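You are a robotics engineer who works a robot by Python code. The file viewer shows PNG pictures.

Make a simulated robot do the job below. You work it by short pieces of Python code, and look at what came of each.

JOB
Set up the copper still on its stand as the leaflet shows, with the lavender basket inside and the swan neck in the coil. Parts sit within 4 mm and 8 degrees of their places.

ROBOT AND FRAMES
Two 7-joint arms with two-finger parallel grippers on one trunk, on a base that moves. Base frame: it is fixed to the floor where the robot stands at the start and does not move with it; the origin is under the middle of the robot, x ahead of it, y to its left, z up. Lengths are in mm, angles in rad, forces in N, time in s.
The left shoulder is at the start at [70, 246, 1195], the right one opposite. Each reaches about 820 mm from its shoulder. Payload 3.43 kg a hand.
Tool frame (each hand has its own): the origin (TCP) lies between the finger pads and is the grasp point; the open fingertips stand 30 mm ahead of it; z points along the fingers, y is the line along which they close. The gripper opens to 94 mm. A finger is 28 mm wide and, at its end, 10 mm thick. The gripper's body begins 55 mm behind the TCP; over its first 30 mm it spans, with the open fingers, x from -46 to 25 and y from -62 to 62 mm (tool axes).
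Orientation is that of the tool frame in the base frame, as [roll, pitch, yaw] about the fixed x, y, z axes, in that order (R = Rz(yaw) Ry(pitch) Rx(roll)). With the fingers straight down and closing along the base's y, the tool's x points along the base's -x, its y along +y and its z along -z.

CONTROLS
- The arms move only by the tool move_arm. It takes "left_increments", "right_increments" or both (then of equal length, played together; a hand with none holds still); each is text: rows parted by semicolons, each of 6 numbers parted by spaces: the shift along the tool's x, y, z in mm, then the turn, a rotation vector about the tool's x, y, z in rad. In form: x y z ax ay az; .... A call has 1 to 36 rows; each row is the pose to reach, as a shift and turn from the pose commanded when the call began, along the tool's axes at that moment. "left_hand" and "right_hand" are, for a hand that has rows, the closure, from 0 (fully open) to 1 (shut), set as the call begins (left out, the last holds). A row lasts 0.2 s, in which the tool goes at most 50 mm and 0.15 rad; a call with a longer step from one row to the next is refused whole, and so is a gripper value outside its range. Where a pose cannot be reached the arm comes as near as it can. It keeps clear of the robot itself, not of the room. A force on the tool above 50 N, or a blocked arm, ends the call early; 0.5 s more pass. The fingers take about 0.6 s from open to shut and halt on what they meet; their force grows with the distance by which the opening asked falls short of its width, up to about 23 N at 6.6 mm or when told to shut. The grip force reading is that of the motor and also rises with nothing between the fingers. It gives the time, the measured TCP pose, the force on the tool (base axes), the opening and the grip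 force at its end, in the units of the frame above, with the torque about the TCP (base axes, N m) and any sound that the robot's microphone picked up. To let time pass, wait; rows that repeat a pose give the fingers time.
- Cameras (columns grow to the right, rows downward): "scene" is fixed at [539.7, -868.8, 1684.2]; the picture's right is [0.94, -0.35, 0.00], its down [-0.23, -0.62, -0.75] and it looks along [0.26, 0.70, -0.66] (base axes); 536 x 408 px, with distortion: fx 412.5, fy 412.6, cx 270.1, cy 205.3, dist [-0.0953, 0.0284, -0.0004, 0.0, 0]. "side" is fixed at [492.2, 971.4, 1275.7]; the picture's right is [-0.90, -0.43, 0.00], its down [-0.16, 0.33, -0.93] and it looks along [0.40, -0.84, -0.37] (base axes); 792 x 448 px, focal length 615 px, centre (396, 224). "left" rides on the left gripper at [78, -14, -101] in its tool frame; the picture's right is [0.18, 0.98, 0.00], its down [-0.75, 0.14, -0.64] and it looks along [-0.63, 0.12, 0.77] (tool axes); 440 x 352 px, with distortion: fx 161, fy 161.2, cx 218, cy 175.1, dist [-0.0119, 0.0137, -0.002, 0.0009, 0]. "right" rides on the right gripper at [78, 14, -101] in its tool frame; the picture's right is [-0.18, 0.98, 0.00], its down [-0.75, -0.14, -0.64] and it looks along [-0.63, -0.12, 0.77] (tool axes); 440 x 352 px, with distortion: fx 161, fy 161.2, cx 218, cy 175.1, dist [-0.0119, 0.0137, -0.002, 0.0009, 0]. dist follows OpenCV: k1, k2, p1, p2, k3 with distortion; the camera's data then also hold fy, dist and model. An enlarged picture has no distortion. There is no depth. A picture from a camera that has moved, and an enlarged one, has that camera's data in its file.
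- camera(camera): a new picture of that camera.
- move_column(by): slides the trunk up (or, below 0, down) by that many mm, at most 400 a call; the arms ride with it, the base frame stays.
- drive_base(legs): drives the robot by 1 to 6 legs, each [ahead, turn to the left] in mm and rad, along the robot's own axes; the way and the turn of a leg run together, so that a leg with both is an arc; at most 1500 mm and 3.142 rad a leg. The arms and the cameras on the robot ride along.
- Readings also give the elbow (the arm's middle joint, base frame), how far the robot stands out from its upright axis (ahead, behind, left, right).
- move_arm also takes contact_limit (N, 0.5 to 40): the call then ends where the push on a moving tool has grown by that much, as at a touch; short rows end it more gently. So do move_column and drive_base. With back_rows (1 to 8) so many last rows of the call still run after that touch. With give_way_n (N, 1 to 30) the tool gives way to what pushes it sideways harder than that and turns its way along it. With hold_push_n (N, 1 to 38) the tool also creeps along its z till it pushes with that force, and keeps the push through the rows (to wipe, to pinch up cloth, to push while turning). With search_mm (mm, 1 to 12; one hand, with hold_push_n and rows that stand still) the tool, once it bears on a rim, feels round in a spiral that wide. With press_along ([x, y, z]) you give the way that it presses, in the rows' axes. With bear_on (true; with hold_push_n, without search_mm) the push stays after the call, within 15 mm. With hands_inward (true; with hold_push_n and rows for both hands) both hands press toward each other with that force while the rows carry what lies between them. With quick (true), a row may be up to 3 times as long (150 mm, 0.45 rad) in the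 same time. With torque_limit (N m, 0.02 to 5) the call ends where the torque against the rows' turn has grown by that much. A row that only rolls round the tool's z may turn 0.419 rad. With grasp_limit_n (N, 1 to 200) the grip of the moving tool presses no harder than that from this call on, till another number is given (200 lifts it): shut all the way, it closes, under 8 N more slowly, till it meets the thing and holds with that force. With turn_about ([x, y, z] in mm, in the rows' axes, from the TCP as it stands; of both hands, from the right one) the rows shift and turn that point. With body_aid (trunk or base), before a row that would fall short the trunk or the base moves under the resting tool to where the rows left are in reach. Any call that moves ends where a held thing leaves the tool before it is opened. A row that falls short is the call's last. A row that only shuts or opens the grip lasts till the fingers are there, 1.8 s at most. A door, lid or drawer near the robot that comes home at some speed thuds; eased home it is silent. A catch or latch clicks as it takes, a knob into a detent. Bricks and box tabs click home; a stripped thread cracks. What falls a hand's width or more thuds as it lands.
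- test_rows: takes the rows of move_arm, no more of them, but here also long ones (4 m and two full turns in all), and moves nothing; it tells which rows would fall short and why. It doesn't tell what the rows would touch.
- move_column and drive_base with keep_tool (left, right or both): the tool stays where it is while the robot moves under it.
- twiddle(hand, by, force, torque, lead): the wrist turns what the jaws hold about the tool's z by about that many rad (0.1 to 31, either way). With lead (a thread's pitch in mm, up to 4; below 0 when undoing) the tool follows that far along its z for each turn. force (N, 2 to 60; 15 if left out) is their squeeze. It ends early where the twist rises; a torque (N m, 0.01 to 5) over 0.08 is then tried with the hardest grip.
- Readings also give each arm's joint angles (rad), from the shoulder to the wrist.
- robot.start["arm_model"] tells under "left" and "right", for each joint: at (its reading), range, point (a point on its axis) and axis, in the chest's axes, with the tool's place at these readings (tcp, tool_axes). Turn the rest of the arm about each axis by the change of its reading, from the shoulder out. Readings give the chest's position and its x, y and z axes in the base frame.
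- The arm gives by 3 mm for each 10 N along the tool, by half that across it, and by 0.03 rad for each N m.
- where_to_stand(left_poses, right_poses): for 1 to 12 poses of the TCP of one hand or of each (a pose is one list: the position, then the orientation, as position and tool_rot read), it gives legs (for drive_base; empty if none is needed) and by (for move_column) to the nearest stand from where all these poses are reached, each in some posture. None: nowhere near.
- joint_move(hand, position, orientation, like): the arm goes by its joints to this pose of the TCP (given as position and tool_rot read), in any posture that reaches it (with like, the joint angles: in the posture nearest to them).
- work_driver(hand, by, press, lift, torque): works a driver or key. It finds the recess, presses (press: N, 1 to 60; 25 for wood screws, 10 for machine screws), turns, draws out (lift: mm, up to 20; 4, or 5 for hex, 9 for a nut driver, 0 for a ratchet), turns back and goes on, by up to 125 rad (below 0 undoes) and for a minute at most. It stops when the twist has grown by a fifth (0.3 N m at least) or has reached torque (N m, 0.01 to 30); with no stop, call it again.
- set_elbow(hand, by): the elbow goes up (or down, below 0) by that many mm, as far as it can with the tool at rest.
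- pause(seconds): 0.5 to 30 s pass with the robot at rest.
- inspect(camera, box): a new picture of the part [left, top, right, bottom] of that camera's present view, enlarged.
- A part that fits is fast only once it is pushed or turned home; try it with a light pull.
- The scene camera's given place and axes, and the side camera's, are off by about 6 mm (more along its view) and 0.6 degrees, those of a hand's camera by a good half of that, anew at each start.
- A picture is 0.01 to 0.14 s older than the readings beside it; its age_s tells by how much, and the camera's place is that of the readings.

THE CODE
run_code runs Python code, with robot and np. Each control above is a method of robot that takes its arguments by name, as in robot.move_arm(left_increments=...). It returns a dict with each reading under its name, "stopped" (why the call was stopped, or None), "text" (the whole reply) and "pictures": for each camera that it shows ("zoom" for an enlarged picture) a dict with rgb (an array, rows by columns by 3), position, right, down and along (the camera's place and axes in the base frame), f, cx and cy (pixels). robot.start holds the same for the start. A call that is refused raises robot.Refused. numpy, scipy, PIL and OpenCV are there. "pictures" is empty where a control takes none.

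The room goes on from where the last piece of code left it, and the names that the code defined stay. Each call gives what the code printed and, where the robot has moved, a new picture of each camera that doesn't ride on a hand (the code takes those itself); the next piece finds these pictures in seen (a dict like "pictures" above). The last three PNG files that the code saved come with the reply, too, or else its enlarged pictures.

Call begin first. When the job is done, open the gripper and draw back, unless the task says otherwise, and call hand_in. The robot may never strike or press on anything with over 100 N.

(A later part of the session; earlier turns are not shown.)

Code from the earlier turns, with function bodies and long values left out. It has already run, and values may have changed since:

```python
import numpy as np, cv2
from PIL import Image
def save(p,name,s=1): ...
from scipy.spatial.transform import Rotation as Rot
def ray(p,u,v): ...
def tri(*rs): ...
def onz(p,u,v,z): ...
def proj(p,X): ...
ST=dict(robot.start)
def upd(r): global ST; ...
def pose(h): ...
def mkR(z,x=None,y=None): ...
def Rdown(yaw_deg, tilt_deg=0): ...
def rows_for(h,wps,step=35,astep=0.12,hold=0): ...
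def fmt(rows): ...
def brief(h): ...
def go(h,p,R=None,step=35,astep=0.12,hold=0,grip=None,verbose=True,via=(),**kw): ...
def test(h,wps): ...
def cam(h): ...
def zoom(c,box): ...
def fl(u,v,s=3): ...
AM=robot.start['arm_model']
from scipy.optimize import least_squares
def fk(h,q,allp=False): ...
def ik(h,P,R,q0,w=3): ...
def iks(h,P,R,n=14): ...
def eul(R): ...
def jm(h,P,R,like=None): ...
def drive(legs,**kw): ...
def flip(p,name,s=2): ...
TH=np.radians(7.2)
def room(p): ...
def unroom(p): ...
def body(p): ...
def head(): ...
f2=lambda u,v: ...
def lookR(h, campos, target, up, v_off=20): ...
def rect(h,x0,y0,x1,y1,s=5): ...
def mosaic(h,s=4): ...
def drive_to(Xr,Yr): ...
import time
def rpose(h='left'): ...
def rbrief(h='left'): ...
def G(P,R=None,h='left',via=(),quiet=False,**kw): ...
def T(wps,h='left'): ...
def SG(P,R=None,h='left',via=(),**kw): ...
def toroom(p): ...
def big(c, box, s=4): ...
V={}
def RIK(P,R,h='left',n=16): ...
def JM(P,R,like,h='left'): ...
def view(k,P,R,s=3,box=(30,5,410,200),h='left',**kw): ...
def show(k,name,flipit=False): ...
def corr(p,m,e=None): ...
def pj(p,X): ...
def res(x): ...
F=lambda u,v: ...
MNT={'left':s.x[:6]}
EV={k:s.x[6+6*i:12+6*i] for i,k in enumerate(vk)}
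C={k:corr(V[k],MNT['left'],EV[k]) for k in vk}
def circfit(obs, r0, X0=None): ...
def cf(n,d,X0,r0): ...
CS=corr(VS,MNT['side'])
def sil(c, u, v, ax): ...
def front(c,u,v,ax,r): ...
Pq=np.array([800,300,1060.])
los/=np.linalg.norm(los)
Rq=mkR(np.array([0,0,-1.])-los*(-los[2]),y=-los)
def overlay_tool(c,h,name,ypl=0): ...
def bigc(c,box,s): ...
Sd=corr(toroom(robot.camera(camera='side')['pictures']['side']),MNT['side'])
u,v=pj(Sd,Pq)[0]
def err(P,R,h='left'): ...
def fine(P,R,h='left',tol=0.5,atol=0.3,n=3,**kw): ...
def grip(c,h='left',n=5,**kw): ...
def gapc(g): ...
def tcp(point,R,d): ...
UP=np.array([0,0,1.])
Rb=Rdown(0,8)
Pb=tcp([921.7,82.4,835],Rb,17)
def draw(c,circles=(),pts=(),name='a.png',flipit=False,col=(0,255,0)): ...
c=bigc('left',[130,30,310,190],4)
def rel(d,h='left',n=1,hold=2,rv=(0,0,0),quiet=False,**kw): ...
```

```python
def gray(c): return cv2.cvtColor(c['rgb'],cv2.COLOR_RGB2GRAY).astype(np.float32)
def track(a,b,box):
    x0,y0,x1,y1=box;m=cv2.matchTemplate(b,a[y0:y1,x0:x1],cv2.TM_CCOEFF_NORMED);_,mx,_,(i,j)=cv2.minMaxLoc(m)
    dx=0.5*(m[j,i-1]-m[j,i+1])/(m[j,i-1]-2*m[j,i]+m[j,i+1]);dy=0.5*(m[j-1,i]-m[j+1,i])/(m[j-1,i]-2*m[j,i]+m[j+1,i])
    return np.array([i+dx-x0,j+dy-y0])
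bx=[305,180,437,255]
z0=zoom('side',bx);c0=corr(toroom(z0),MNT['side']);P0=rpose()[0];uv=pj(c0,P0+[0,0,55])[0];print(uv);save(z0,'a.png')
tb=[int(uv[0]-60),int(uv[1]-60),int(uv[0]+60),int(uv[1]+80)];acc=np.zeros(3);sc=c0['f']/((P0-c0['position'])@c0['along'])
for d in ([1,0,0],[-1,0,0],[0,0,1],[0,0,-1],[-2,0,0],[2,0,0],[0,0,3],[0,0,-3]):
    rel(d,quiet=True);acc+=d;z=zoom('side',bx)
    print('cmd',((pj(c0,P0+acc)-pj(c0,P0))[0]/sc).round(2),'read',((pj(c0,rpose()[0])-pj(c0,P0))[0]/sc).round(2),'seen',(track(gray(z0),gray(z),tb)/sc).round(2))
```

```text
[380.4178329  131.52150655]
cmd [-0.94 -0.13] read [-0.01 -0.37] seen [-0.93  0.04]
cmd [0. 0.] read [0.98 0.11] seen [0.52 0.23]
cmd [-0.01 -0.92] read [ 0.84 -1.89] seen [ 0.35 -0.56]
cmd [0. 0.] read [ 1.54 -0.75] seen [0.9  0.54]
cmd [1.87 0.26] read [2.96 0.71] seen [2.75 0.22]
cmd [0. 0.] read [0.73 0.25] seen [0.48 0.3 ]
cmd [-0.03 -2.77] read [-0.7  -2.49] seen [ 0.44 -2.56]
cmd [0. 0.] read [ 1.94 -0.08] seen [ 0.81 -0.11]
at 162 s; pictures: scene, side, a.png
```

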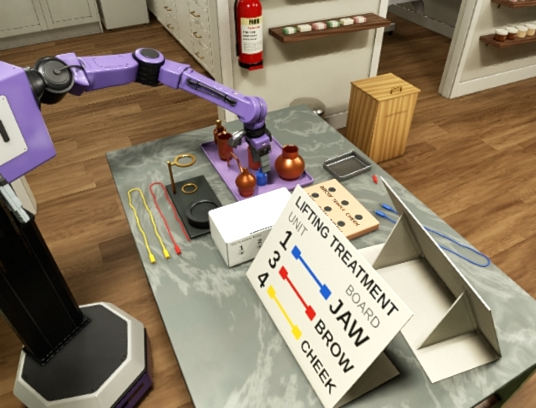

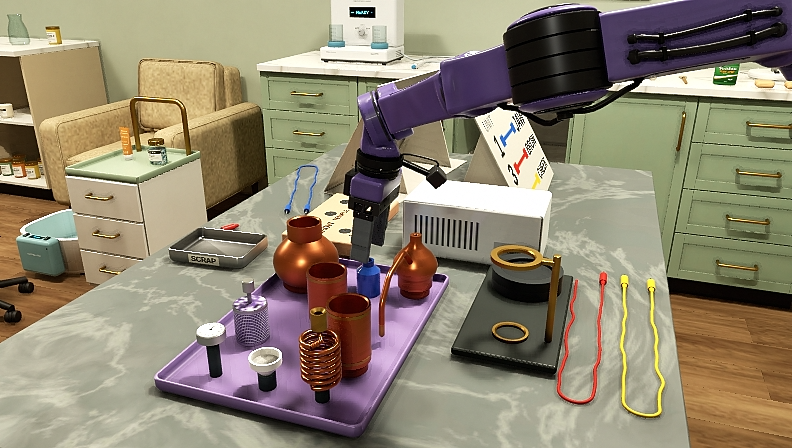

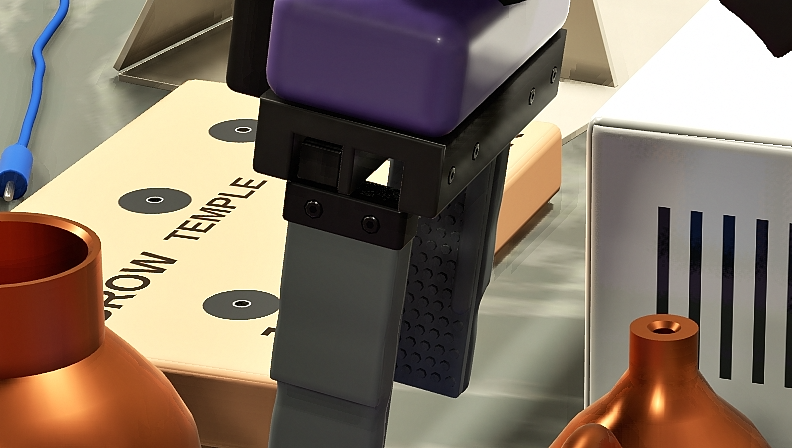

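```python
G(Pb,Rb,step=5,hold=2,contact_limit=5)
grip(1.0,n=7,grasp_limit_n=15)
c=bigc('left',[130,30,310,190],3);draw(c,[(921.7,82.4,863.3,9),(921.7,82.4,846,18.8)],flipit=True)
```

```text
left P[920.5  83.7 852.2] yaw -0.1 tilt 7.7 ylean 0.0 F[ 0.3 -0.1 -0.4] gap 58.0 gf 0.0 stop None
left P[920.9  83.7 851.7] yaw 0.0 tilt 7.6 ylean 0.2 F[0.2 0.2 0.2] gap 36.1 gf 13.3 stop None
at 168 s; pictures: scene, side, a.png
```

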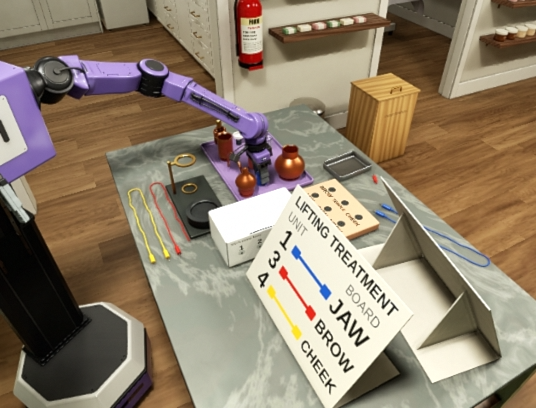

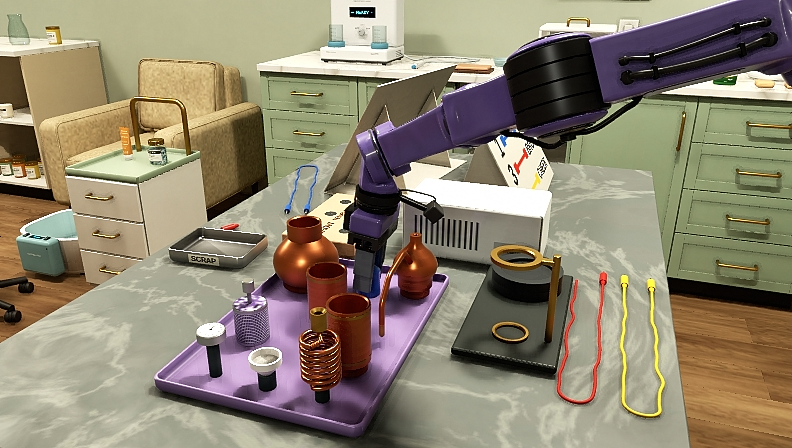

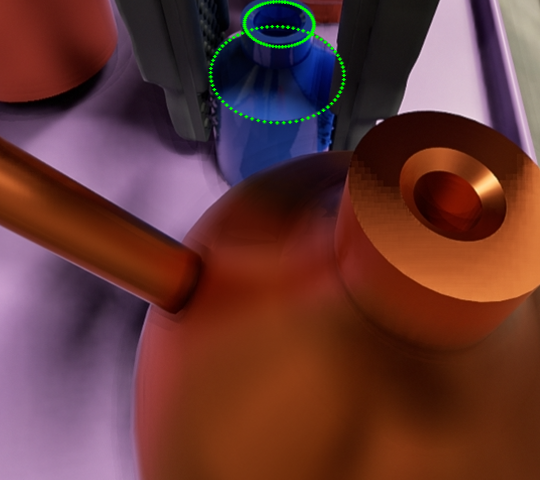

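```python
P,R=rpose();G(P+UP*160,Rb,step=20)
Rb2=Rdown(-45,8)
SG([700,325,1010],Rb2,step=30)
print(T([([700,325,845],Rb2)]))
G([700,325,865],Rb2,step=25,hold=2)
G([700,325,842],Rb2,step=1.5,contact_limit=3)
print(ST['left_joint angles'])
```

```text
left P[ 919.7   83.  1012.6] yaw 0.0 tilt 8.3 ylean -0.1 F[ 0.5 -0.6  0. ] gap 36.2 gf 13.5 stop None
Traceback (most recent call last):
  File "code44", line 4, in <module>
    SG([700,325,1010],Rb2,step=30)
    ~~^^^^^^^^^^^^^^^^^^^^^^^^^^^^
  File "code27", line 19, in SG
    if 'short' in t: raise Exception(t)
                     ^^^^^^^^^^^^^^^^^^
Exception: left hand would fall short: row 4 (row 4: joint 2 at its end (1 is at the shoulder); short by 8.0 mm and 0.017 rad; another posture of the arm reaches the last pose; with body_aid the robot looks for a place from which the rows are in reach)
at 170 s; pictures: scene, side
```

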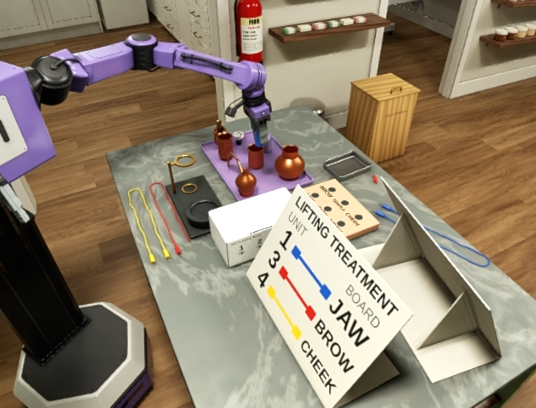

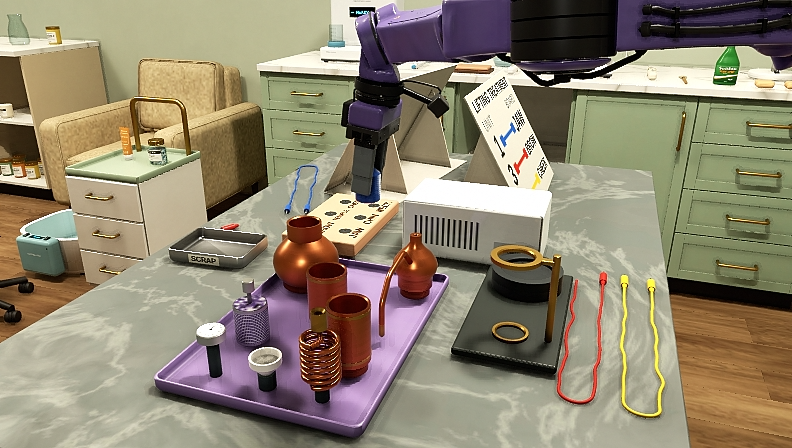

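```python
Rb2=Rdown(-10,8)
t=T([([720,300,1000],Rb2),([720,300,845],Rb2)]);print(t)
if 'short' not in t:
    G([720,300,1000],Rb2,step=30)
    G([720,300,865],Rb2,step=25,hold=2)
    G([720,300,842],Rb2,step=1.5,contact_limit=3)
print(ST['left_joint angles'])
```

```text
every row is in reach
left P[720.7 299.5 999.2] yaw -10.0 tilt 8.3 ylean -0.3 F[ 0.5  0.5 -0.5] gap 35.8 gf 13.8 stop None
left P[716.2 302.4 866.3] yaw -10.3 tilt 7.8 ylean 0.2 F[ 0.6 -0.1 -1.1] gap 35.8 gf 13.7 stop None
left P[722.4 299.3 847.4] yaw -10.1 tilt 7.7 ylean 0.3 F[ 0.9 -0.  -0.2] gap 35.8 gf 14.1 stop stopped in row 14 (left hand): the force on the tool changed by as much as was asked; the commanded pose now lies on the row's line, as far along as the tool got
[0.991, 2.086, 1.14, 1.934, -1.649, -0.578, 0.953]
at 178 s; pictures: scene, side
```

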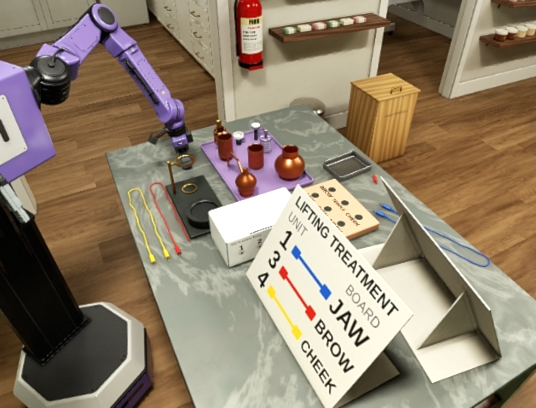

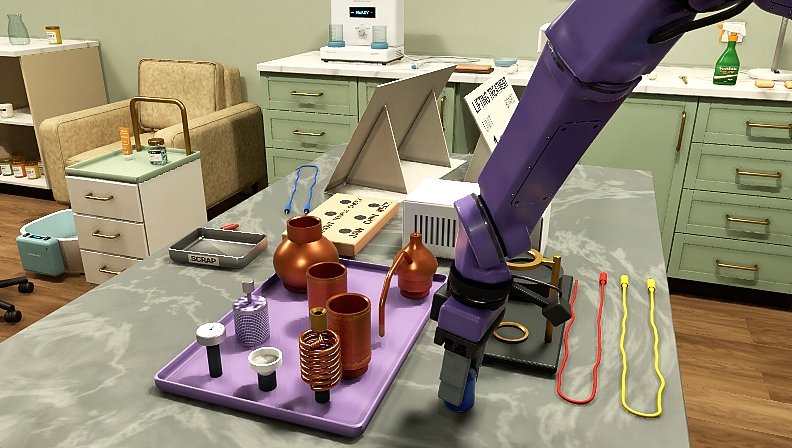

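```python
grip(gapc(62),n=5)
P,R=rpose();G(P+UP*90,R,step=15,hold=1)
c=bigc('left',[120,20,320,190],4);draw(c,[(724.5,299,859.5,9),(724.5,299,842,18.8)],flipit=True);cB=c
G([760,230,1120],Rdown(-20,15))
cs=bigc('side',[400,330,530,440],6);draw(cs,[(724.5,299,859.5,9),(724.5,299,842,18.8)],name='b.png')
```

```text
left P[722.1 299.  847. ] yaw -10.0 tilt 8.0 ylean -0.2 F[-0.6 -0.7  0. ] gap 62.1 gf 0.0 stop None
left P[722.7 296.8 936.9] yaw -10.0 tilt 8.0 ylean -0.2 F[-0.1 -0.4  0.5] gap 62.1 gf 0.0 stop None
left P[ 760.8  230.8 1119.2] yaw -20.0 tilt 14.8 ylean 0.1 F[ 0.5 -0.2  0.4] gap 62.1 gf 0.1 stop None
at 183 s; pictures: scene, side, a.png, b.png
```

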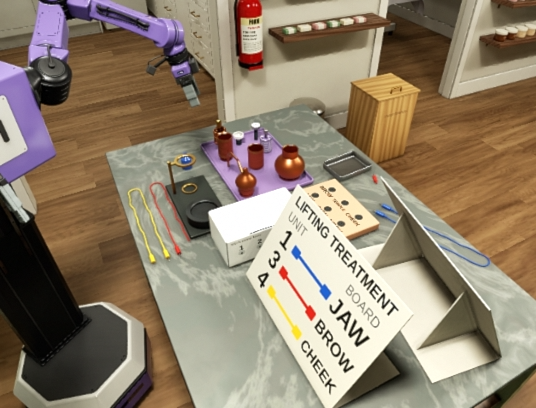

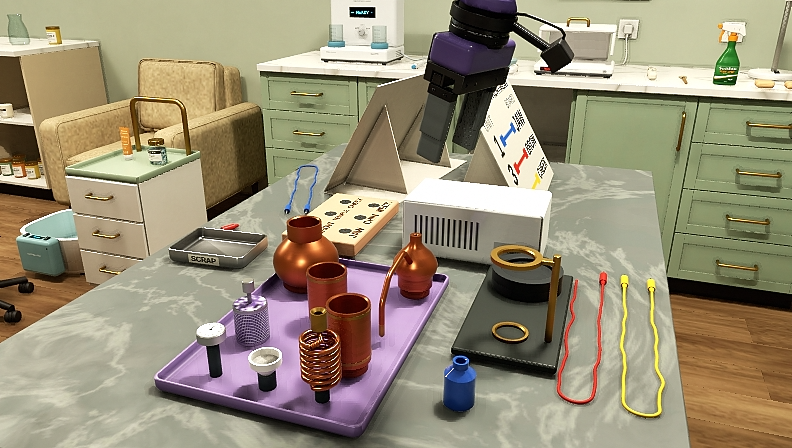

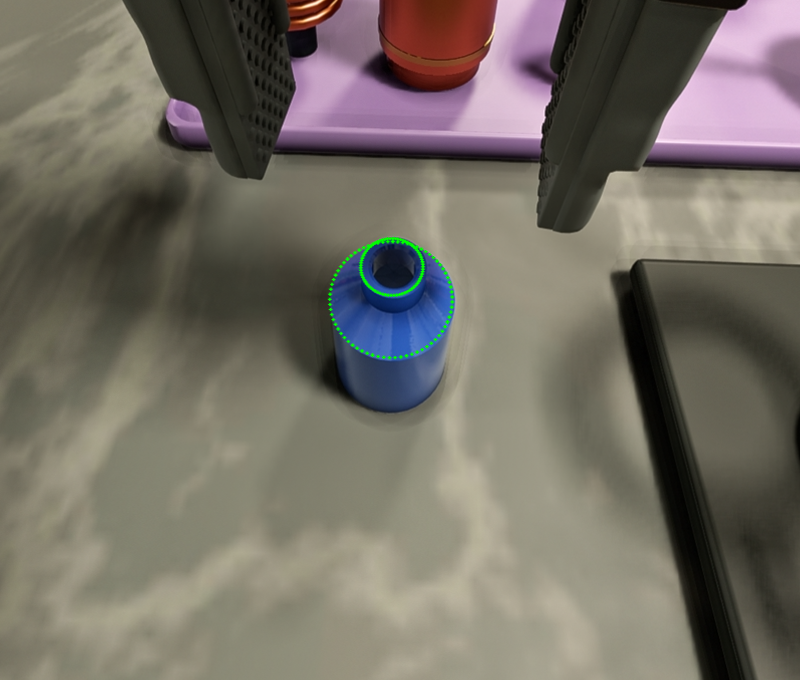

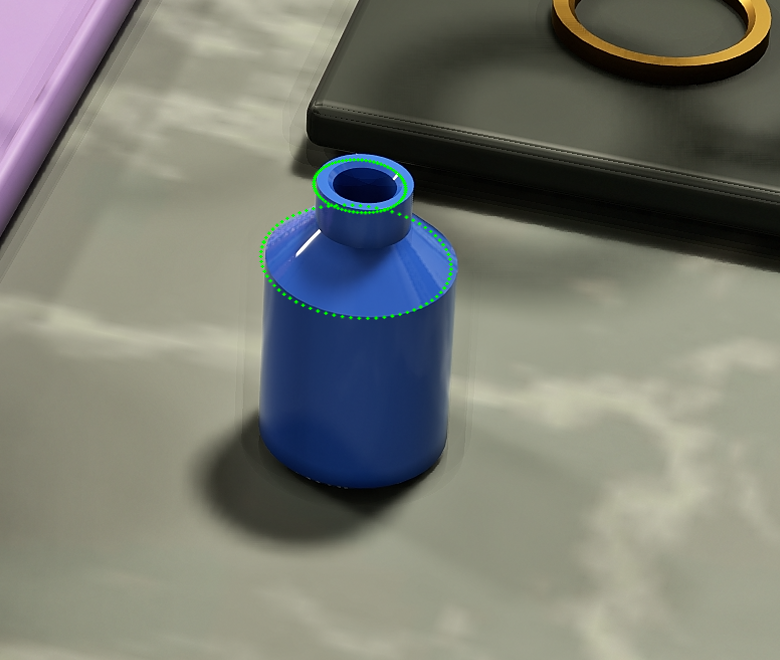

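```python
def fkc(h,q):
    m=AM[h];R=np.eye(3);t=np.zeros(3);pts=[];axs=[]
    for i in range(7):
        a=np.array(m['axis'][i],float);a/=np.linalg.norm(a);p=np.array(m['point'][i])
        pts.append(R@p+t);axs.append(R@a)
        th=q[i]-m['at'][i];K=np.array([[0,-a[2],a[1]],[a[2],0,-a[0]],[-a[1],a[0],0]]);Ri=np.eye(3)+np.sin(th)*K+(1-np.cos(th))*K@K
        t=R@(p-Ri@p)+t;R=R@Ri
    return R@np.array(m['tcp'])+t,R@np.array(m['tool_axes']).T,np.array(pts),np.array(axs)
def ikc(h,P,R,q0,it=60):
    rg=np.array(AM[h]['range']);mid=rg.mean(1);hw=(rg[:,1]-rg[:,0])/2;q=np.array(q0,float)
    for k in range(it):
        p,Tm,pts,axs=fkc(h,q);e=np.r_[(P-p)/300,Rot.from_matrix(R@Tm.T).as_rotvec()]
        J=np.vstack([np.cross(axs,p-pts).T/300,axs.T]);Ji=J.T@np.linalg.inv(J@J.T+1e-3*np.eye(6))
        g=-((q-mid)/hw)**3*0.15*(k<it-10);dq=Ji@e+(np.eye(7)-Ji@J)@g;dq*=min(1,0.4/np.abs(dq).max())
        q=np.clip(q+dq,rg[:,0],rg[:,1])
    return q,np.linalg.norm(e)*300,np.min(np.minimum(q-rg[:,0],rg[:,1]-q)),pts
def stand_eval(bx,by,hd,cz,poses,q0,h='left',pr=False):
    Rz=Rot.from_euler('z',hd,degrees=True).as_matrix();c=np.array([bx,by,cz]);q=q0;worst=9;out=[]
    for P,R in poses:
        q,e,m,pts=ikc(h,Rz.T@(P-c),Rz.T@R,q,40);worst=min(worst,m if e<2 else -e/100);out.append(q)
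        if pr: print('  ',q.round(2),round(e,1),round(m,2),(Rz@pts[3]+c).round())
    return worst,out
Rs=Rdown(90,-70)
poses=[(tcp([723.7,299,828],Rs,15),Rs),(tcp([685.4,151.5,845],Rs,15),Rs),(tcp([685.4,151.5,905],Rs,15),Rs),(tcp([955.2,350.3,834],Rs,15),Rs),(tcp([955.2,350.3,980],Rs,15),Rs)]
best=[]
for bx,by in[(133,300),(133,400),(133,500),(160,660),(230,770)]:
  for hd in(-30,-60,-90):
    for cz in(1080,1180):
      for q0 in([0.9,1.7,0.9,1.65,1.1,-1.1,0.5],[1.4,0.7,-0.5,1.65,-2,2.3,2.3],[0.9,1.7,0.9,1.65,-2,1.1,-2.6]):
        w,o=stand_eval(bx,by,hd,cz,poses,q0);best.append((w,bx,by,hd,cz,o[0]))
best.sort(key=lambda b:-b[0])
for b in best[:6]:
    print(b[:5]);stand_eval(*b[1:5],poses,b[5],pr=True)
```

```text
(np.float64(0.6932259819004101), 160, 660, -60, 1080)
   [ 1.36  1.36  1.28  1.82  1.32 -0.14  0.14] 0.0 0.69 [ 691.  788. 1053.]
   [ 1.75  0.78  0.82  1.5   2.18 -0.31 -0.2 ] 0.0 0.69 [ 681.  624. 1101.]
   [ 2.03  0.71  0.59  1.59  2.21 -0.32 -0.04] 0.0 0.66 [ 670.  623. 1161.]
   [ 1.63  0.97  0.57  0.76  1.08 -1.07  1.4 ] 0.0 0.72 [ 696.  683. 1065.]
   [ 2.19  1.07  0.37  1.    0.7  -0.96  1.68] 0.0 0.77 [ 692.  729. 1144.]
(np.float64(0.5334286919209967), 230, 770, -60, 1080)
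   [ 1.4   1.    1.27  1.7  -0.53  0.26  1.9 ] 0.0 0.81 [ 764.  793. 1041.]
   [ 1.4   0.49  1.33  1.16 -0.01  0.17  1.53] 0.0 0.89 [ 706.  659. 1029.]
   [1.58 0.52 1.23 1.25 0.32 0.21 1.33] 0.0 0.93 [ 715.  664. 1074.]
   [ 1.49  0.93  1.05  0.93  0.61 -0.65  1.38] 0.0 0.89 [ 762.  775. 1051.]
   [ 2.04  0.98  0.68  1.13  0.45 -0.61  1.71] 0.0 0.93 [ 761.  802. 1140.]
(np.float64(0.5233991886412616), 160, 660, -90, 1180)
   [ 1.38  1.94  0.78  1.8   1.45 -0.71  0.24] 0.0 0.63 [ 684.  677. 1175.]
   [ 1.58  1.59  0.75  1.7   1.93 -0.55 -0.12] 0.0 0.81 [ 696.  575. 1159.]
   [ 1.6   1.77  0.94  1.85  1.99 -0.3  -0.4 ] 0.0 0.66 [ 695.  623. 1162.]
   [ 0.59  1.37  0.89  0.56  1.9  -1.55  1.35] 0.0 0.52 [ 685.  561. 1103.]
   [ 1.05  1.94  1.28  1.08  0.86 -1.14  1.44] 0.0 0.62 [ 686.  662. 1212.]
(np.float64(0.4177019110676454), 230, 770, -60, 1080)
   [ 1.84  0.81  0.67  1.7   2.39 -0.48 -0.32] 0.0 0.47 [ 754.  747. 1114.]
   [ 1.73  0.3   0.7   1.16  2.43 -0.35 -0.08] 0.0 0.43 [ 678.  622. 1103.]
   [ 1.95  0.24  0.53  1.25  2.44 -0.35  0.12] 0.0 0.42 [ 662.  622. 1162.]
   [ 1.69  0.81  0.59  0.93  1.13 -0.77  1.21] 0.0 0.89 [ 757.  749. 1080.]
   [ 2.16  0.86  0.4   1.13  0.84 -0.68  1.53] 0.0 0.81 [ 752.  784. 1166.]
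(np.float64(0.38777522660937147), 230, 770, -60, 1180)
   [ 1.27  0.83  1.16  1.46  2.09 -0.4  -0.39] 0.0 0.77 [ 748.  755. 1105.]
   [ 1.21  0.34  1.32  0.85  1.86 -0.17 -0.21] 0.0 0.74 [ 668.  639. 1074.]
   [ 1.55  0.34  0.89  1.06  2.34 -0.3  -0.22] 0.0 0.52 [ 683.  628. 1155.]
   [ 1.22  0.62  0.85  0.42  1.13 -0.94  1.31] 0.0 0.39 [ 722.  712. 1077.]
   [ 1.8   0.9   0.67  1.03  0.87 -0.67  1.34] 0.0 0.99 [ 762.  773. 1201.]
(np.float64(0.3702555852253351), 160, 660, -90, 1080)
   [ 1.22  2.2   1.16  2.04  1.15 -0.45  0.43] 0.0 0.36 [ 656.  734. 1120.]
   [2.13 2.01 0.7  1.92 0.71 0.14 0.47] 0.0 0.56 [ 677.  667. 1006.]
   [1.75 1.96 1.13 2.01 0.79 0.18 0.53] 0.0 0.5 [ 684.  671. 1053.]
   [ 1.02  1.82  1.13  0.98  1.09 -1.22  1.33] 0.0 0.75 [ 693.  635. 1093.]
   [ 0.87  2.11  1.59  1.18  0.71 -1.13  1.65] 0.0 0.46 [ 670.  683. 1159.]
at 183 s; pictures: none, as the robot has not moved
```

```python
SG([650,150,1200],Rdown(-40,25))
drive_to(140,400);drive_to(160,660)
drive([[0,np.radians(-60)+TH-ST['robot x, y, heading'][2]]]);print(room(ST['robot x, y, heading'][:2]))
print(rbrief('left'),rbrief('right'),ST['left_joint angles'])
```

```text
Traceback (most recent call last):
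  File "code48", line 2, in <module>
    SG([650,150,1200],Rdown(-40,25))
    ~~^^^^^^^^^^^^^^^^^^^^^^^^^^^^^^
  File "code27", line 19, in SG
    if 'short' in t: raise Exception(t)
                     ^^^^^^^^^^^^^^^^^^
Exception: left hand would fall short: row 2 (row 2: joint 2, 4 at its end (1 is at the shoulder); short by 26.0 mm and 0.07 rad; the last pose is in reach with the trunk moved by -50.0 mm; with body_aid the robot looks for a place from which the rows are in reach)
at 183 s; pictures: scene, side
```

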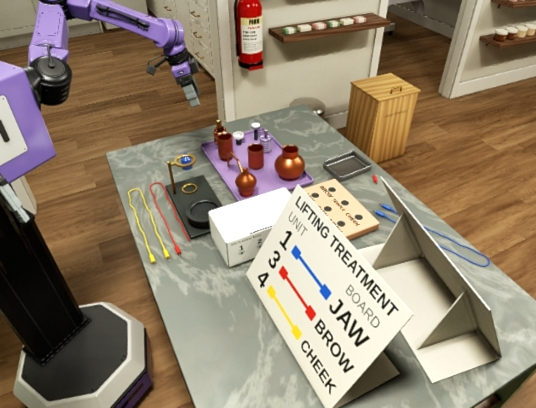

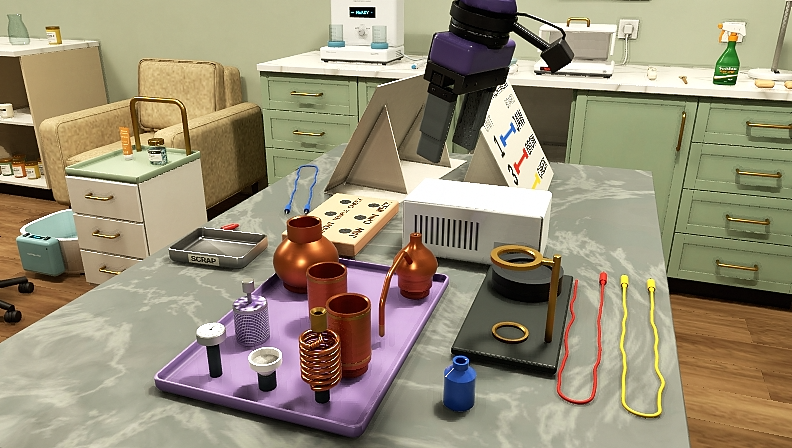

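```python
SG([740,100,1180],Rdown(-30,20))
drive_to(140,400);drive_to(160,660)
drive([[0,np.radians(-60)+TH-ST['robot x, y, heading'][2]]]);print(room(ST['robot x, y, heading'][:2]))
print(rbrief('left'),rbrief('right'),ST['left_joint angles'])
```

```text
left P[ 740.1   97.8 1182.5] yaw -29.8 tilt 20.0 ylean -0.1 F[-0.1 -0.4 -0.4] gap 62.1 gf 0.0 stop None
base [88.0, 419.3, -1.477] None
[139.9 405. ]
base [68.5, 677.8, -1.519] None
[152.9 663.9]
base [72.2, 679.1, -0.918] None
[156.7 664.7]
left P[ 765.4  628.5 1182. ] yaw -30.8 tilt 19.9 ylean -0.1 F[-0.4 -0.2 -0.1] gap 62.1 gf 0.1 stop None right P[ 246.4  253.5 1219.6] yaw -59.7 tilt 25.0 ylean 0.1 F[0.  0.3 0.1] gap 93.7 gf 0.0 stop None [0.976, 2.248, 2.281, 2.238, -0.937, -1.463, 1.073]
at 193 s; pictures: scene, side
```

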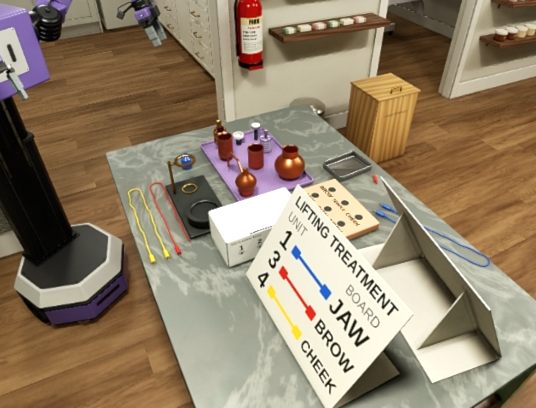

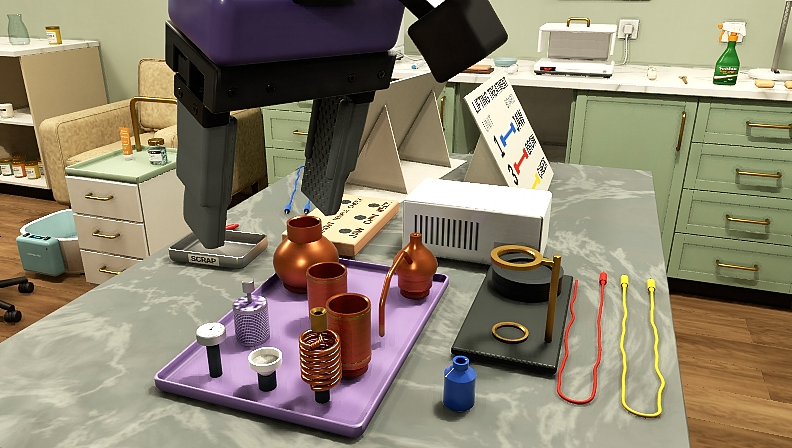

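```python
JM([760,380,1170],Rs,[1.9,1.2,0.9,1.8,0.9,-0.3,0.9])
upd(robot.move_column(by=-155));print(rbrief(),ST['chest position'],ST['left_joint angles'],room(ST['left_elbow']))
print(T([([724,400,900],Rs),([724,390,850],Rs),(poses[0][0],Rs),(poses[0][0]+UP*25,Rs),([686,260,858],Rs),(poses[1][0]+UP*10,Rs),([686,260,858],Rs),([700,400,980],Rs),([955,430,980],Rs),([955,430,860],Rs),(poses[3][0],Rs)]))
```

```text
left pos [706.3, 472.3, 1170.6] rot [3.13, -1.224, -1.434] F [0.1, 0.8, -0.1] gap 62.1 gf 0.0 stop None [2.751, 0.422, -0.476, 1.979, 1.916, -1.065, 0.929]
left P[ 759.9  380.1 1170.6] yaw 90.0 tilt -70.1 ylean 0.2 F[ 0.2  0.8 -0.1] gap 62.1 gf 0.0 stop None
left P[ 760.3  380.  1015.1] yaw 90.1 tilt -70.1 ylean 0.2 F[ 0.7 -0.5 -0.2] gap 62.1 gf 0.0 stop None [73.0, 677.5, 1103.1] [2.749, 0.421, -0.476, 1.977, 1.918, -1.068, 0.93] [ 582.3  687.9 1333.5]
every row is in reach
at 201 s; pictures: scene, side
```

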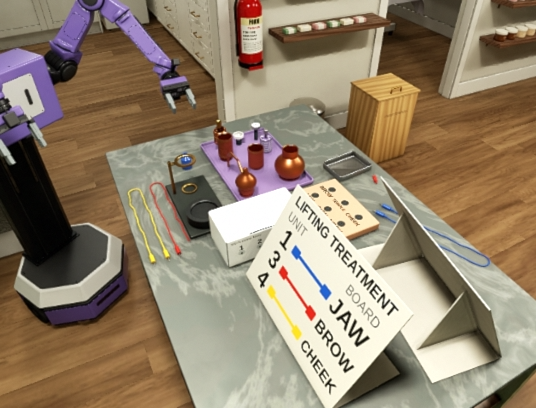

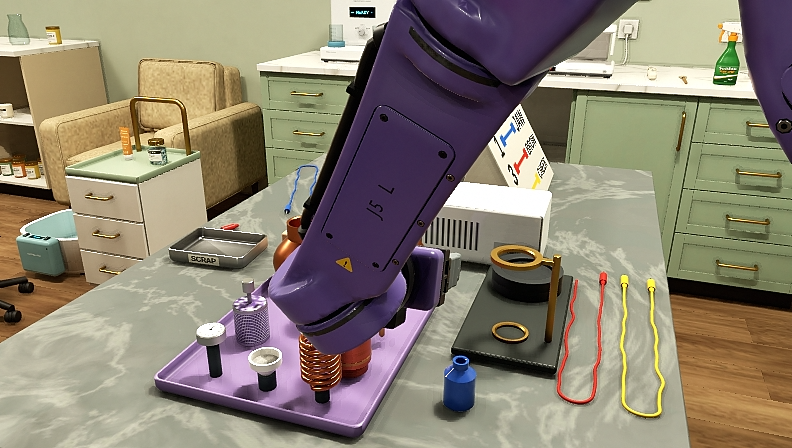

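```python
RING=np.array([685.3,151.5]);BUR=np.array([682.7,-3.0])
MOD=[(*RING,938,34),(*RING,822,24.5),(*BUR,849.7,55.6),(723.7,299,860,9.3),(723.7,299,842.5,19),(873.3,281.1,899.5,28.2),(880.2,351,924.8,9.3),(955.2,350.3,846.7,20),(851.8,55.8,906.2,9.5),(948.7,180,886.8,29.2),(1032.5,80.6,914.5,28)]
SG([724,400,900],Rs,step=20,hold=1)
V[14]=big('left',[30,5,410,200],4);C[14]=corr(V[14],MNT['left']);draw(C[14],MOD)
print(ST['left_joint angles'],room(ST['left_elbow']))
```

```text
left P[725.  401.2 899.8] yaw 89.9 tilt -69.8 ylean -0.0 F[ 0.2 -0.1 -0.5] gap 62.1 gf 0.1 stop None
[2.508, 0.604, -0.393, 2.044, 2.096, -1.115, 0.529] [ 635.4  675.5 1272. ]
at 203 s; pictures: scene, side, a.png
```

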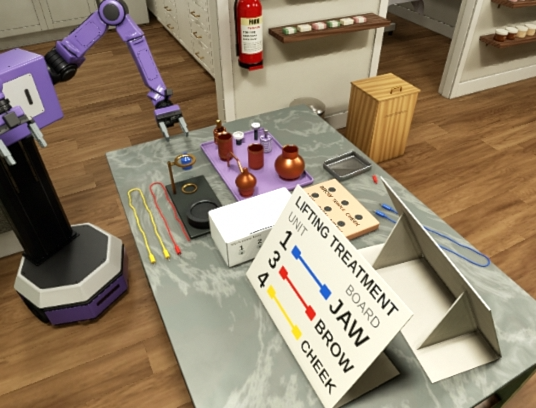

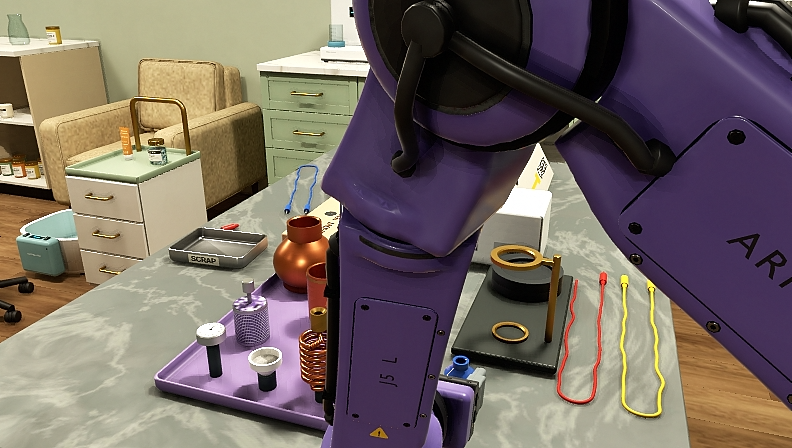

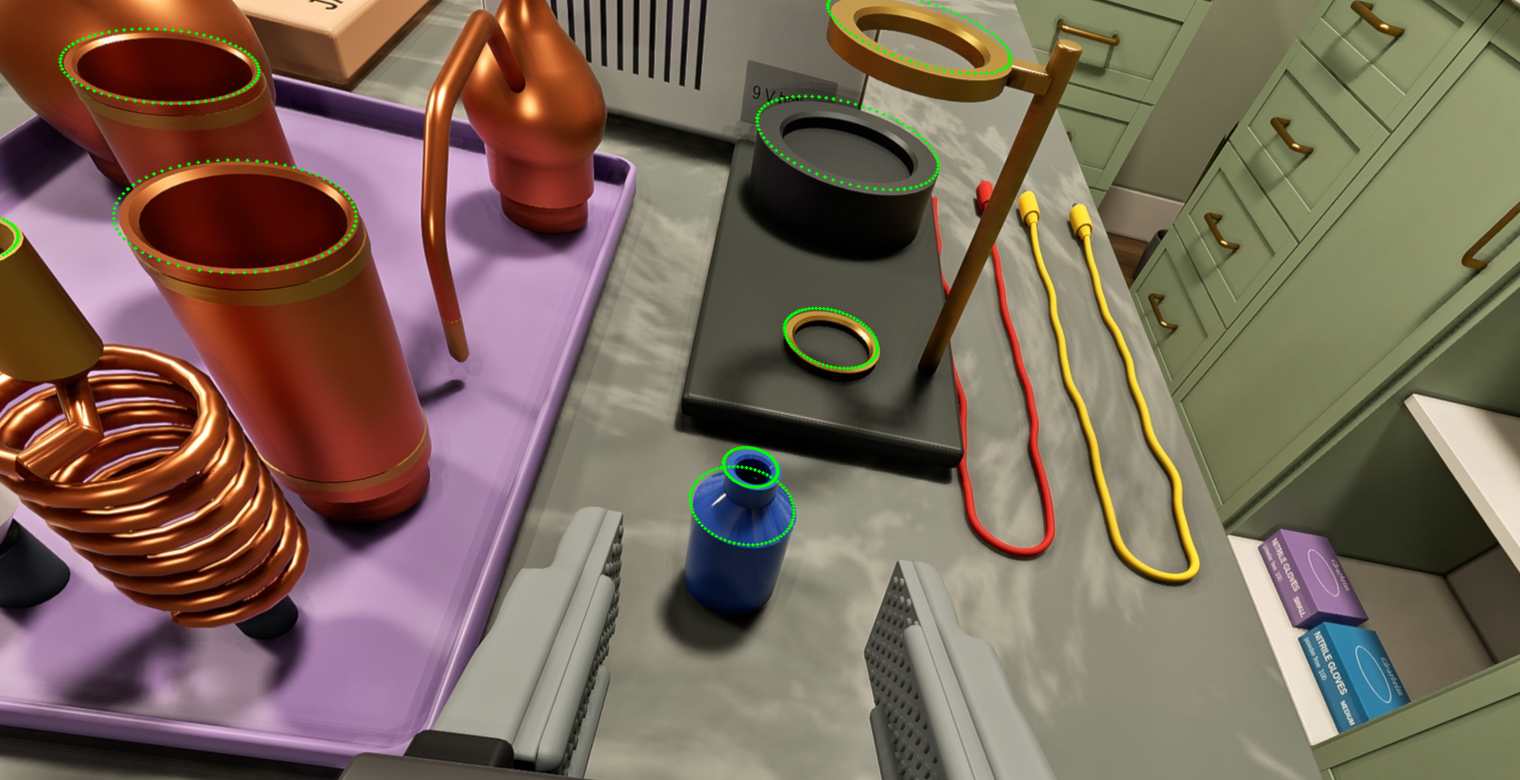

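```python
Pg=tcp([723.7,299.3,833],Rs,12)
G(Pg+[0,60,12],Rs,step=15,hold=2)
G(Pg+[0,25,2],Rs,step=6,hold=2,contact_limit=5)
G(Pg,Rs,step=4,hold=2,contact_limit=4)
c=bigc('left',[130,50,310,200],4);draw(c,MOD)
```

```text
left P[722.5 369.6 849.3] yaw 90.0 tilt -70.0 ylean -0.3 F[-0.2 -0.1  0.1] gap 62.1 gf 0.0 stop None
left P[724.7 336.3 838.1] yaw 89.9 tilt -69.8 ylean 0.1 F[-0.6 -0.3  0.2] gap 62.1 gf 0.1 stop None
left P[723.7 311.2 837.1] yaw 90.3 tilt -70.2 ylean 0.3 F[ 0.2 -0.4  0. ] gap 62.1 gf 0.0 stop None
at 209 s; pictures: scene, side, a.png
```

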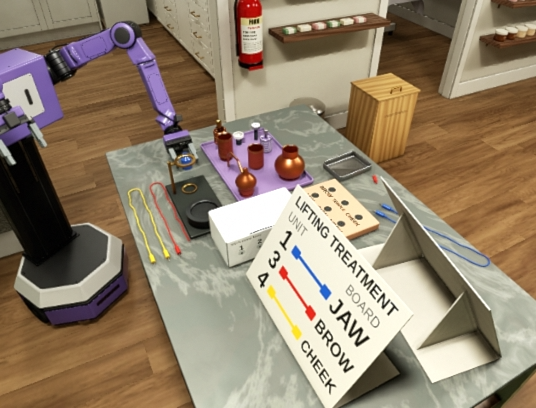

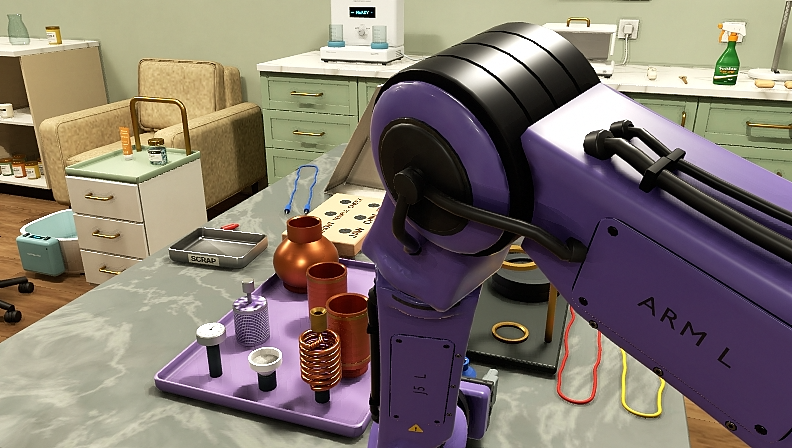

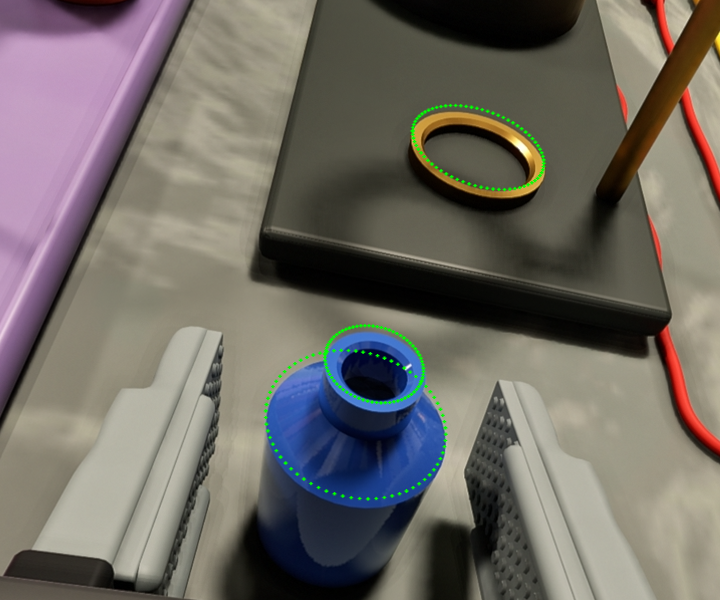

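```python
from scipy.ndimage import map_coordinates
V[15]=big('left',[30,5,410,200],4)
def grads(c):
    if 'G' not in c:
        im=cv2.GaussianBlur(np.sqrt(c['rgb'].astype(np.float32)+10)*16,(0,0),0.9)
        c['G']=(cv2.Sobel(im,cv2.CV_32F,1,0,ksize=3)/8,cv2.Sobel(im,cv2.CV_32F,0,1,ksize=3)/8)
    return c['G']
def cpts(circ,t,ax=None):
    x,y,z,r=circ[:4];P=np.c_[r*np.cos(t),r*np.sin(t),0*t]
    if ax is not None: P=Rot.from_rotvec([ax[0],ax[1],0]).apply(P)
    return P+[x,y,z]
def cnorm(c,circ,t,ax=None):
    uv=pj(c,cpts(circ,t,ax));d=pj(c,cpts(circ,t+0.01,ax))-pj(c,cpts(circ,t-0.01,ax));d/=np.linalg.norm(d,axis=1)[:,None]
    return uv,np.c_[d[:,1],-d[:,0]]
def dgrad(c,pts,n):
    gx,gy=grads(c);mx,my=pts[...,0].astype(np.float32),pts[...,1].astype(np.float32)
    a=cv2.remap(gx,mx,my,cv2.INTER_LINEAR);b=cv2.remap(gy,mx,my,cv2.INTER_LINEAR)
    gn=np.linalg.norm(a*n[...,0:1]+b*n[...,1:2],axis=-1);gt=np.linalg.norm(a*n[...,1:2]-b*n[...,0:1],axis=-1)
    return np.maximum(gn-gt,0)
def coarse(c,circ,W=14,ax=None):
    t=np.linspace(0,2*np.pi,80,endpoint=False);uv,n=cnorm(c,circ,t,ax)
    sh=np.array([(i,j) for i in np.arange(-W,W+1) for j in np.arange(-W,W+1)],float)
    sc=np.minimum(dgrad(c,uv[None]+sh[:,None],n[None]),8).mean(1);k=sc.argmax();return sh[k],sc[k]
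def edges(c,circ,w=2.5,shift=(0,0),N=72,thr=3,ax=None):
    t=np.linspace(0,2*np.pi,N,endpoint=False)
    if np.min((cpts(circ,t,ax)-c['position'])@c['along'])<15: return t[:0],np.zeros((0,2))
    uv,n=cnorm(c,circ,t,ax);uv=uv+shift;s=np.arange(-w,w+.01,0.25)
    g=dgrad(c,uv[:,None]+n[:,None]*s[None,:,None],n[:,None]);g=cv2.GaussianBlur(g.astype(np.float32),(5,1),1.2);k=g.argmax(1)
    H,W=c['rgb'].shape[:2];ok=(k>0)&(k<len(s)-1)&(g.max(1)>thr)&(uv[:,0]>5)&(uv[:,0]<W-5)&(uv[:,1]>12)&(uv[:,1]<H-5)
    return t[ok],(uv+n*s[k][:,None])[ok]
def eres(c,circ,t,pts,ax=None):
    uv,n=cnorm(c,circ,t,ax);return ((pts-uv)*n).sum(1)
CM={'ring':[*RING,938,34],'sring':[685.5,151.5,822,24.6],'burner':[*BUR,849.7,55.6],'col':[873.3,281.1,899.5,28.2],'cup':[948.7,180,886.8,29.2],'pot':[1032.5,80.6,914.5,28],'coil':[880.2,351,924.8,9.2],'cap':[851.8,55.8,906.2,9.3],'funnel':[955.2,350.3,846.7,20],'thermo':[1030.7,349.2,870.8,17.8],'b1':[921.7,82.4,863.3,9.3],'b2':[723.7,299,860,9.3],'b2s':[723.7,299,842.5,19]}
for k in V: grads(V[k])
vk=sorted(V);cn=list(CM)
for k in(14,15):EV[k]=np.zeros(6)
def BA(w,first=False):
    global EV,CM
    ob=[]
    for k in vk:
        c=corr(V[k],MNT['left'],EV[k])
        for n in cn:
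            if (n=='b1' and k>13) or (n in('b2','b2s') and k<14): continue
            sh=(0,0)
            if first and k>=14 and (np.array(CM[n][:3])-c['position'])@c['along']>30: sh=coarse(c,CM[n],11)[0]
            t,p=edges(c,CM[n],w,sh,N=48)
            if len(t)>=24: ob.append((k,n,t,p))
    def f(x):
        m=x[:6];E=x[6:6+6*len(vk)].reshape(-1,6);X=dict(zip(cn,x[6+6*len(vk):].reshape(-1,4)))
        Cc={k:corr(V[k],m,E[i]) for i,k in enumerate(vk)}
        r=np.concatenate([eres(Cc[k],X[n],t,p) for k,n,t,p in ob]);r=np.sign(r)*np.sqrt(np.log1p((r/0.7)**2))*0.5
        return np.r_[r,m/np.r_[[4]*3,[6]*3],(E/np.r_[[.6]*3,[2]*3]).ravel(),(x[6+6*len(vk):]-x0[6+6*len(vk):])/5]
    x0=np.r_[MNT['left'],np.concatenate([EV[k] for k in vk]),np.concatenate([CM[n] for n in cn])]
    s=least_squares(f,x0,max_nfev=12);MNT['left']=s.x[:6];EV={k:s.x[6+6*i:12+6*i] for i,k in enumerate(vk)};CM=dict(zip(cn,s.x[6+6*len(vk):].reshape(-1,4)))
    print(len(ob),s.x[:6].round(2));return ob
t0=time.time();ob=BA(3,True);print(time.time()-t0)
```

```text
83 [ 0.57  0.13 -4.16  4.06 -2.87 -0.1 ]
42.378427267074585
at 209 s; pictures: 525_zoom.png, 526_zoom.png, 527_zoom.png
```

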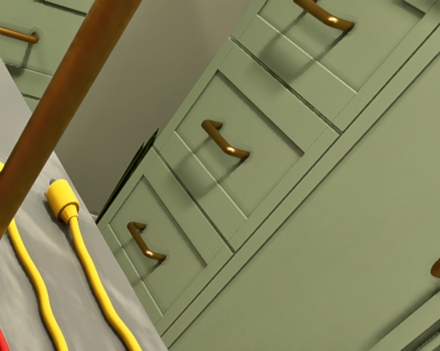

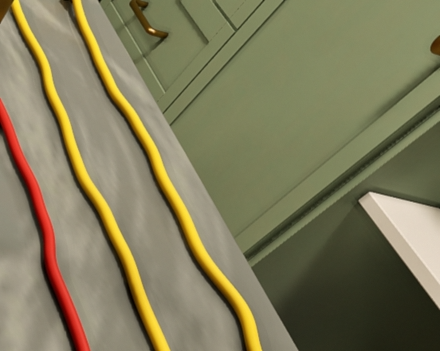

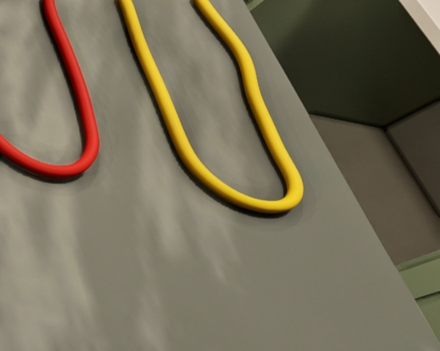

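```python
ob=BA(3,True);ob=BA(2.5)
for n in cn: print(n,CM[n].round(2))
for k in vk: print(k,EV[k].round(1))
C={k:corr(V[k],MNT['left'],EV[k]) for k in vk}
print([(k,n,round(float(np.median(np.abs(eres(C[k],CM[n],t,p)))),1)) for k,n,t,p in ob if k>=11])
draw(C[15],[CM[n] for n in cn if n!='b1']);draw(C[9],[CM[n] for n in cn if n[:2]!='b2'],name='b.png')
```

```text
88 [ 0.61  0.2  -4.28  4.05 -3.05 -0.07]
89 [ 0.64  0.22 -4.31  4.07 -3.1  -0.06]
ring [684.71 151.29 936.73  34.01]
sring [684.7  151.33 820.58  25.12]
burner [682.35  -3.88 847.44  56.11]
col [872.61 281.52 899.65  28.  ]
cup [948.55 180.22 886.51  28.97]
pot [1032.34   80.45  913.56   28.04]
coil [880.07 351.03 924.82   9.45]
cap [852.25  55.97 905.56   9.03]
funnel [955.17 350.39 847.66  20.07]
thermo [1030.05  349.42  870.29   16.35]
b1 [922.06  82.79 863.64   9.5 ]
b2 [723.17 299.46 859.94   9.51]
b2s [723.19 299.63 842.02  18.93]
1 [-0.1  0.9  0.2 -0.6  0.7 -0.3]
2 [-0.7 -0.6  0.3  0.1 -0.6 -0.8]
3 [ 0.3  0.  -0.6  0.   0.8  0.3]
4 [-0.2 -0.3  0.4  0.5 -1.6  1.2]
5 [-0.1 -0.6 -0.4  0.3  0.3 -0.6]
6 [ 0.7  0.4 -0.1  0.3  1.   0.9]
7 [-0.2  0.1  0.1 -1.2 -1.2 -0.7]
8 [ 0.1  0.   0.3  0.4 -0.   1.4]
9 [-0.4 -0.7 -0.1 -0.4  1.1 -2.2]
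10 [ 0.8  0.4  0.2  1.5  1.3 -0.2]
11 [ 0.2  0.  -0.1 -0.3 -0.6  0.8]
12 [ 0.2  0.5 -0.6  0.1  0.1  0.2]
13 [-0.   0.   0.6  0.3 -1.   1.6]
14 [-0.6  0.2 -0.2 -0.7 -0.4 -0.5]
15 [ 0.2 -0.4 -0.   0.1 -0.3 -0.9]
[(11, 'ring', 0.0), (11, 'sring', 0.1), (11, 'burner', 0.2), (11, 'cup', 0.2), (11, 'pot', 1.2), (11, 'cap', 0.7), (11, 'b1', 0.4), (12, 'col', 0.3), (12, 'cup', 0.4), (12, 'pot', 0.8), (12, 'coil', 0.5), (12, 'cap', 0.2), (12, 'thermo', 0.3), (12, 'b1', 0.5), (13, 'col', 0.2), (13, 'cup', 0.3), (13, 'pot', 1.5), (13, 'coil', 0.2), (13, 'thermo', 0.3), (13, 'b1', 0.3), (14, 'ring', 0.0), (14, 'sring', 0.2), (14, 'burner', 0.1), (14, 'col', 0.2), (14, 'cup', 0.2), (14, 'b2', 0.1), (14, 'b2s', 0.1), (15, 'sring', 0.2), (15, 'burner', 0.2), (15, 'b2', 0.2), (15, 'b2s', 0.0)]
at 209 s; pictures: a.png, b.png
```

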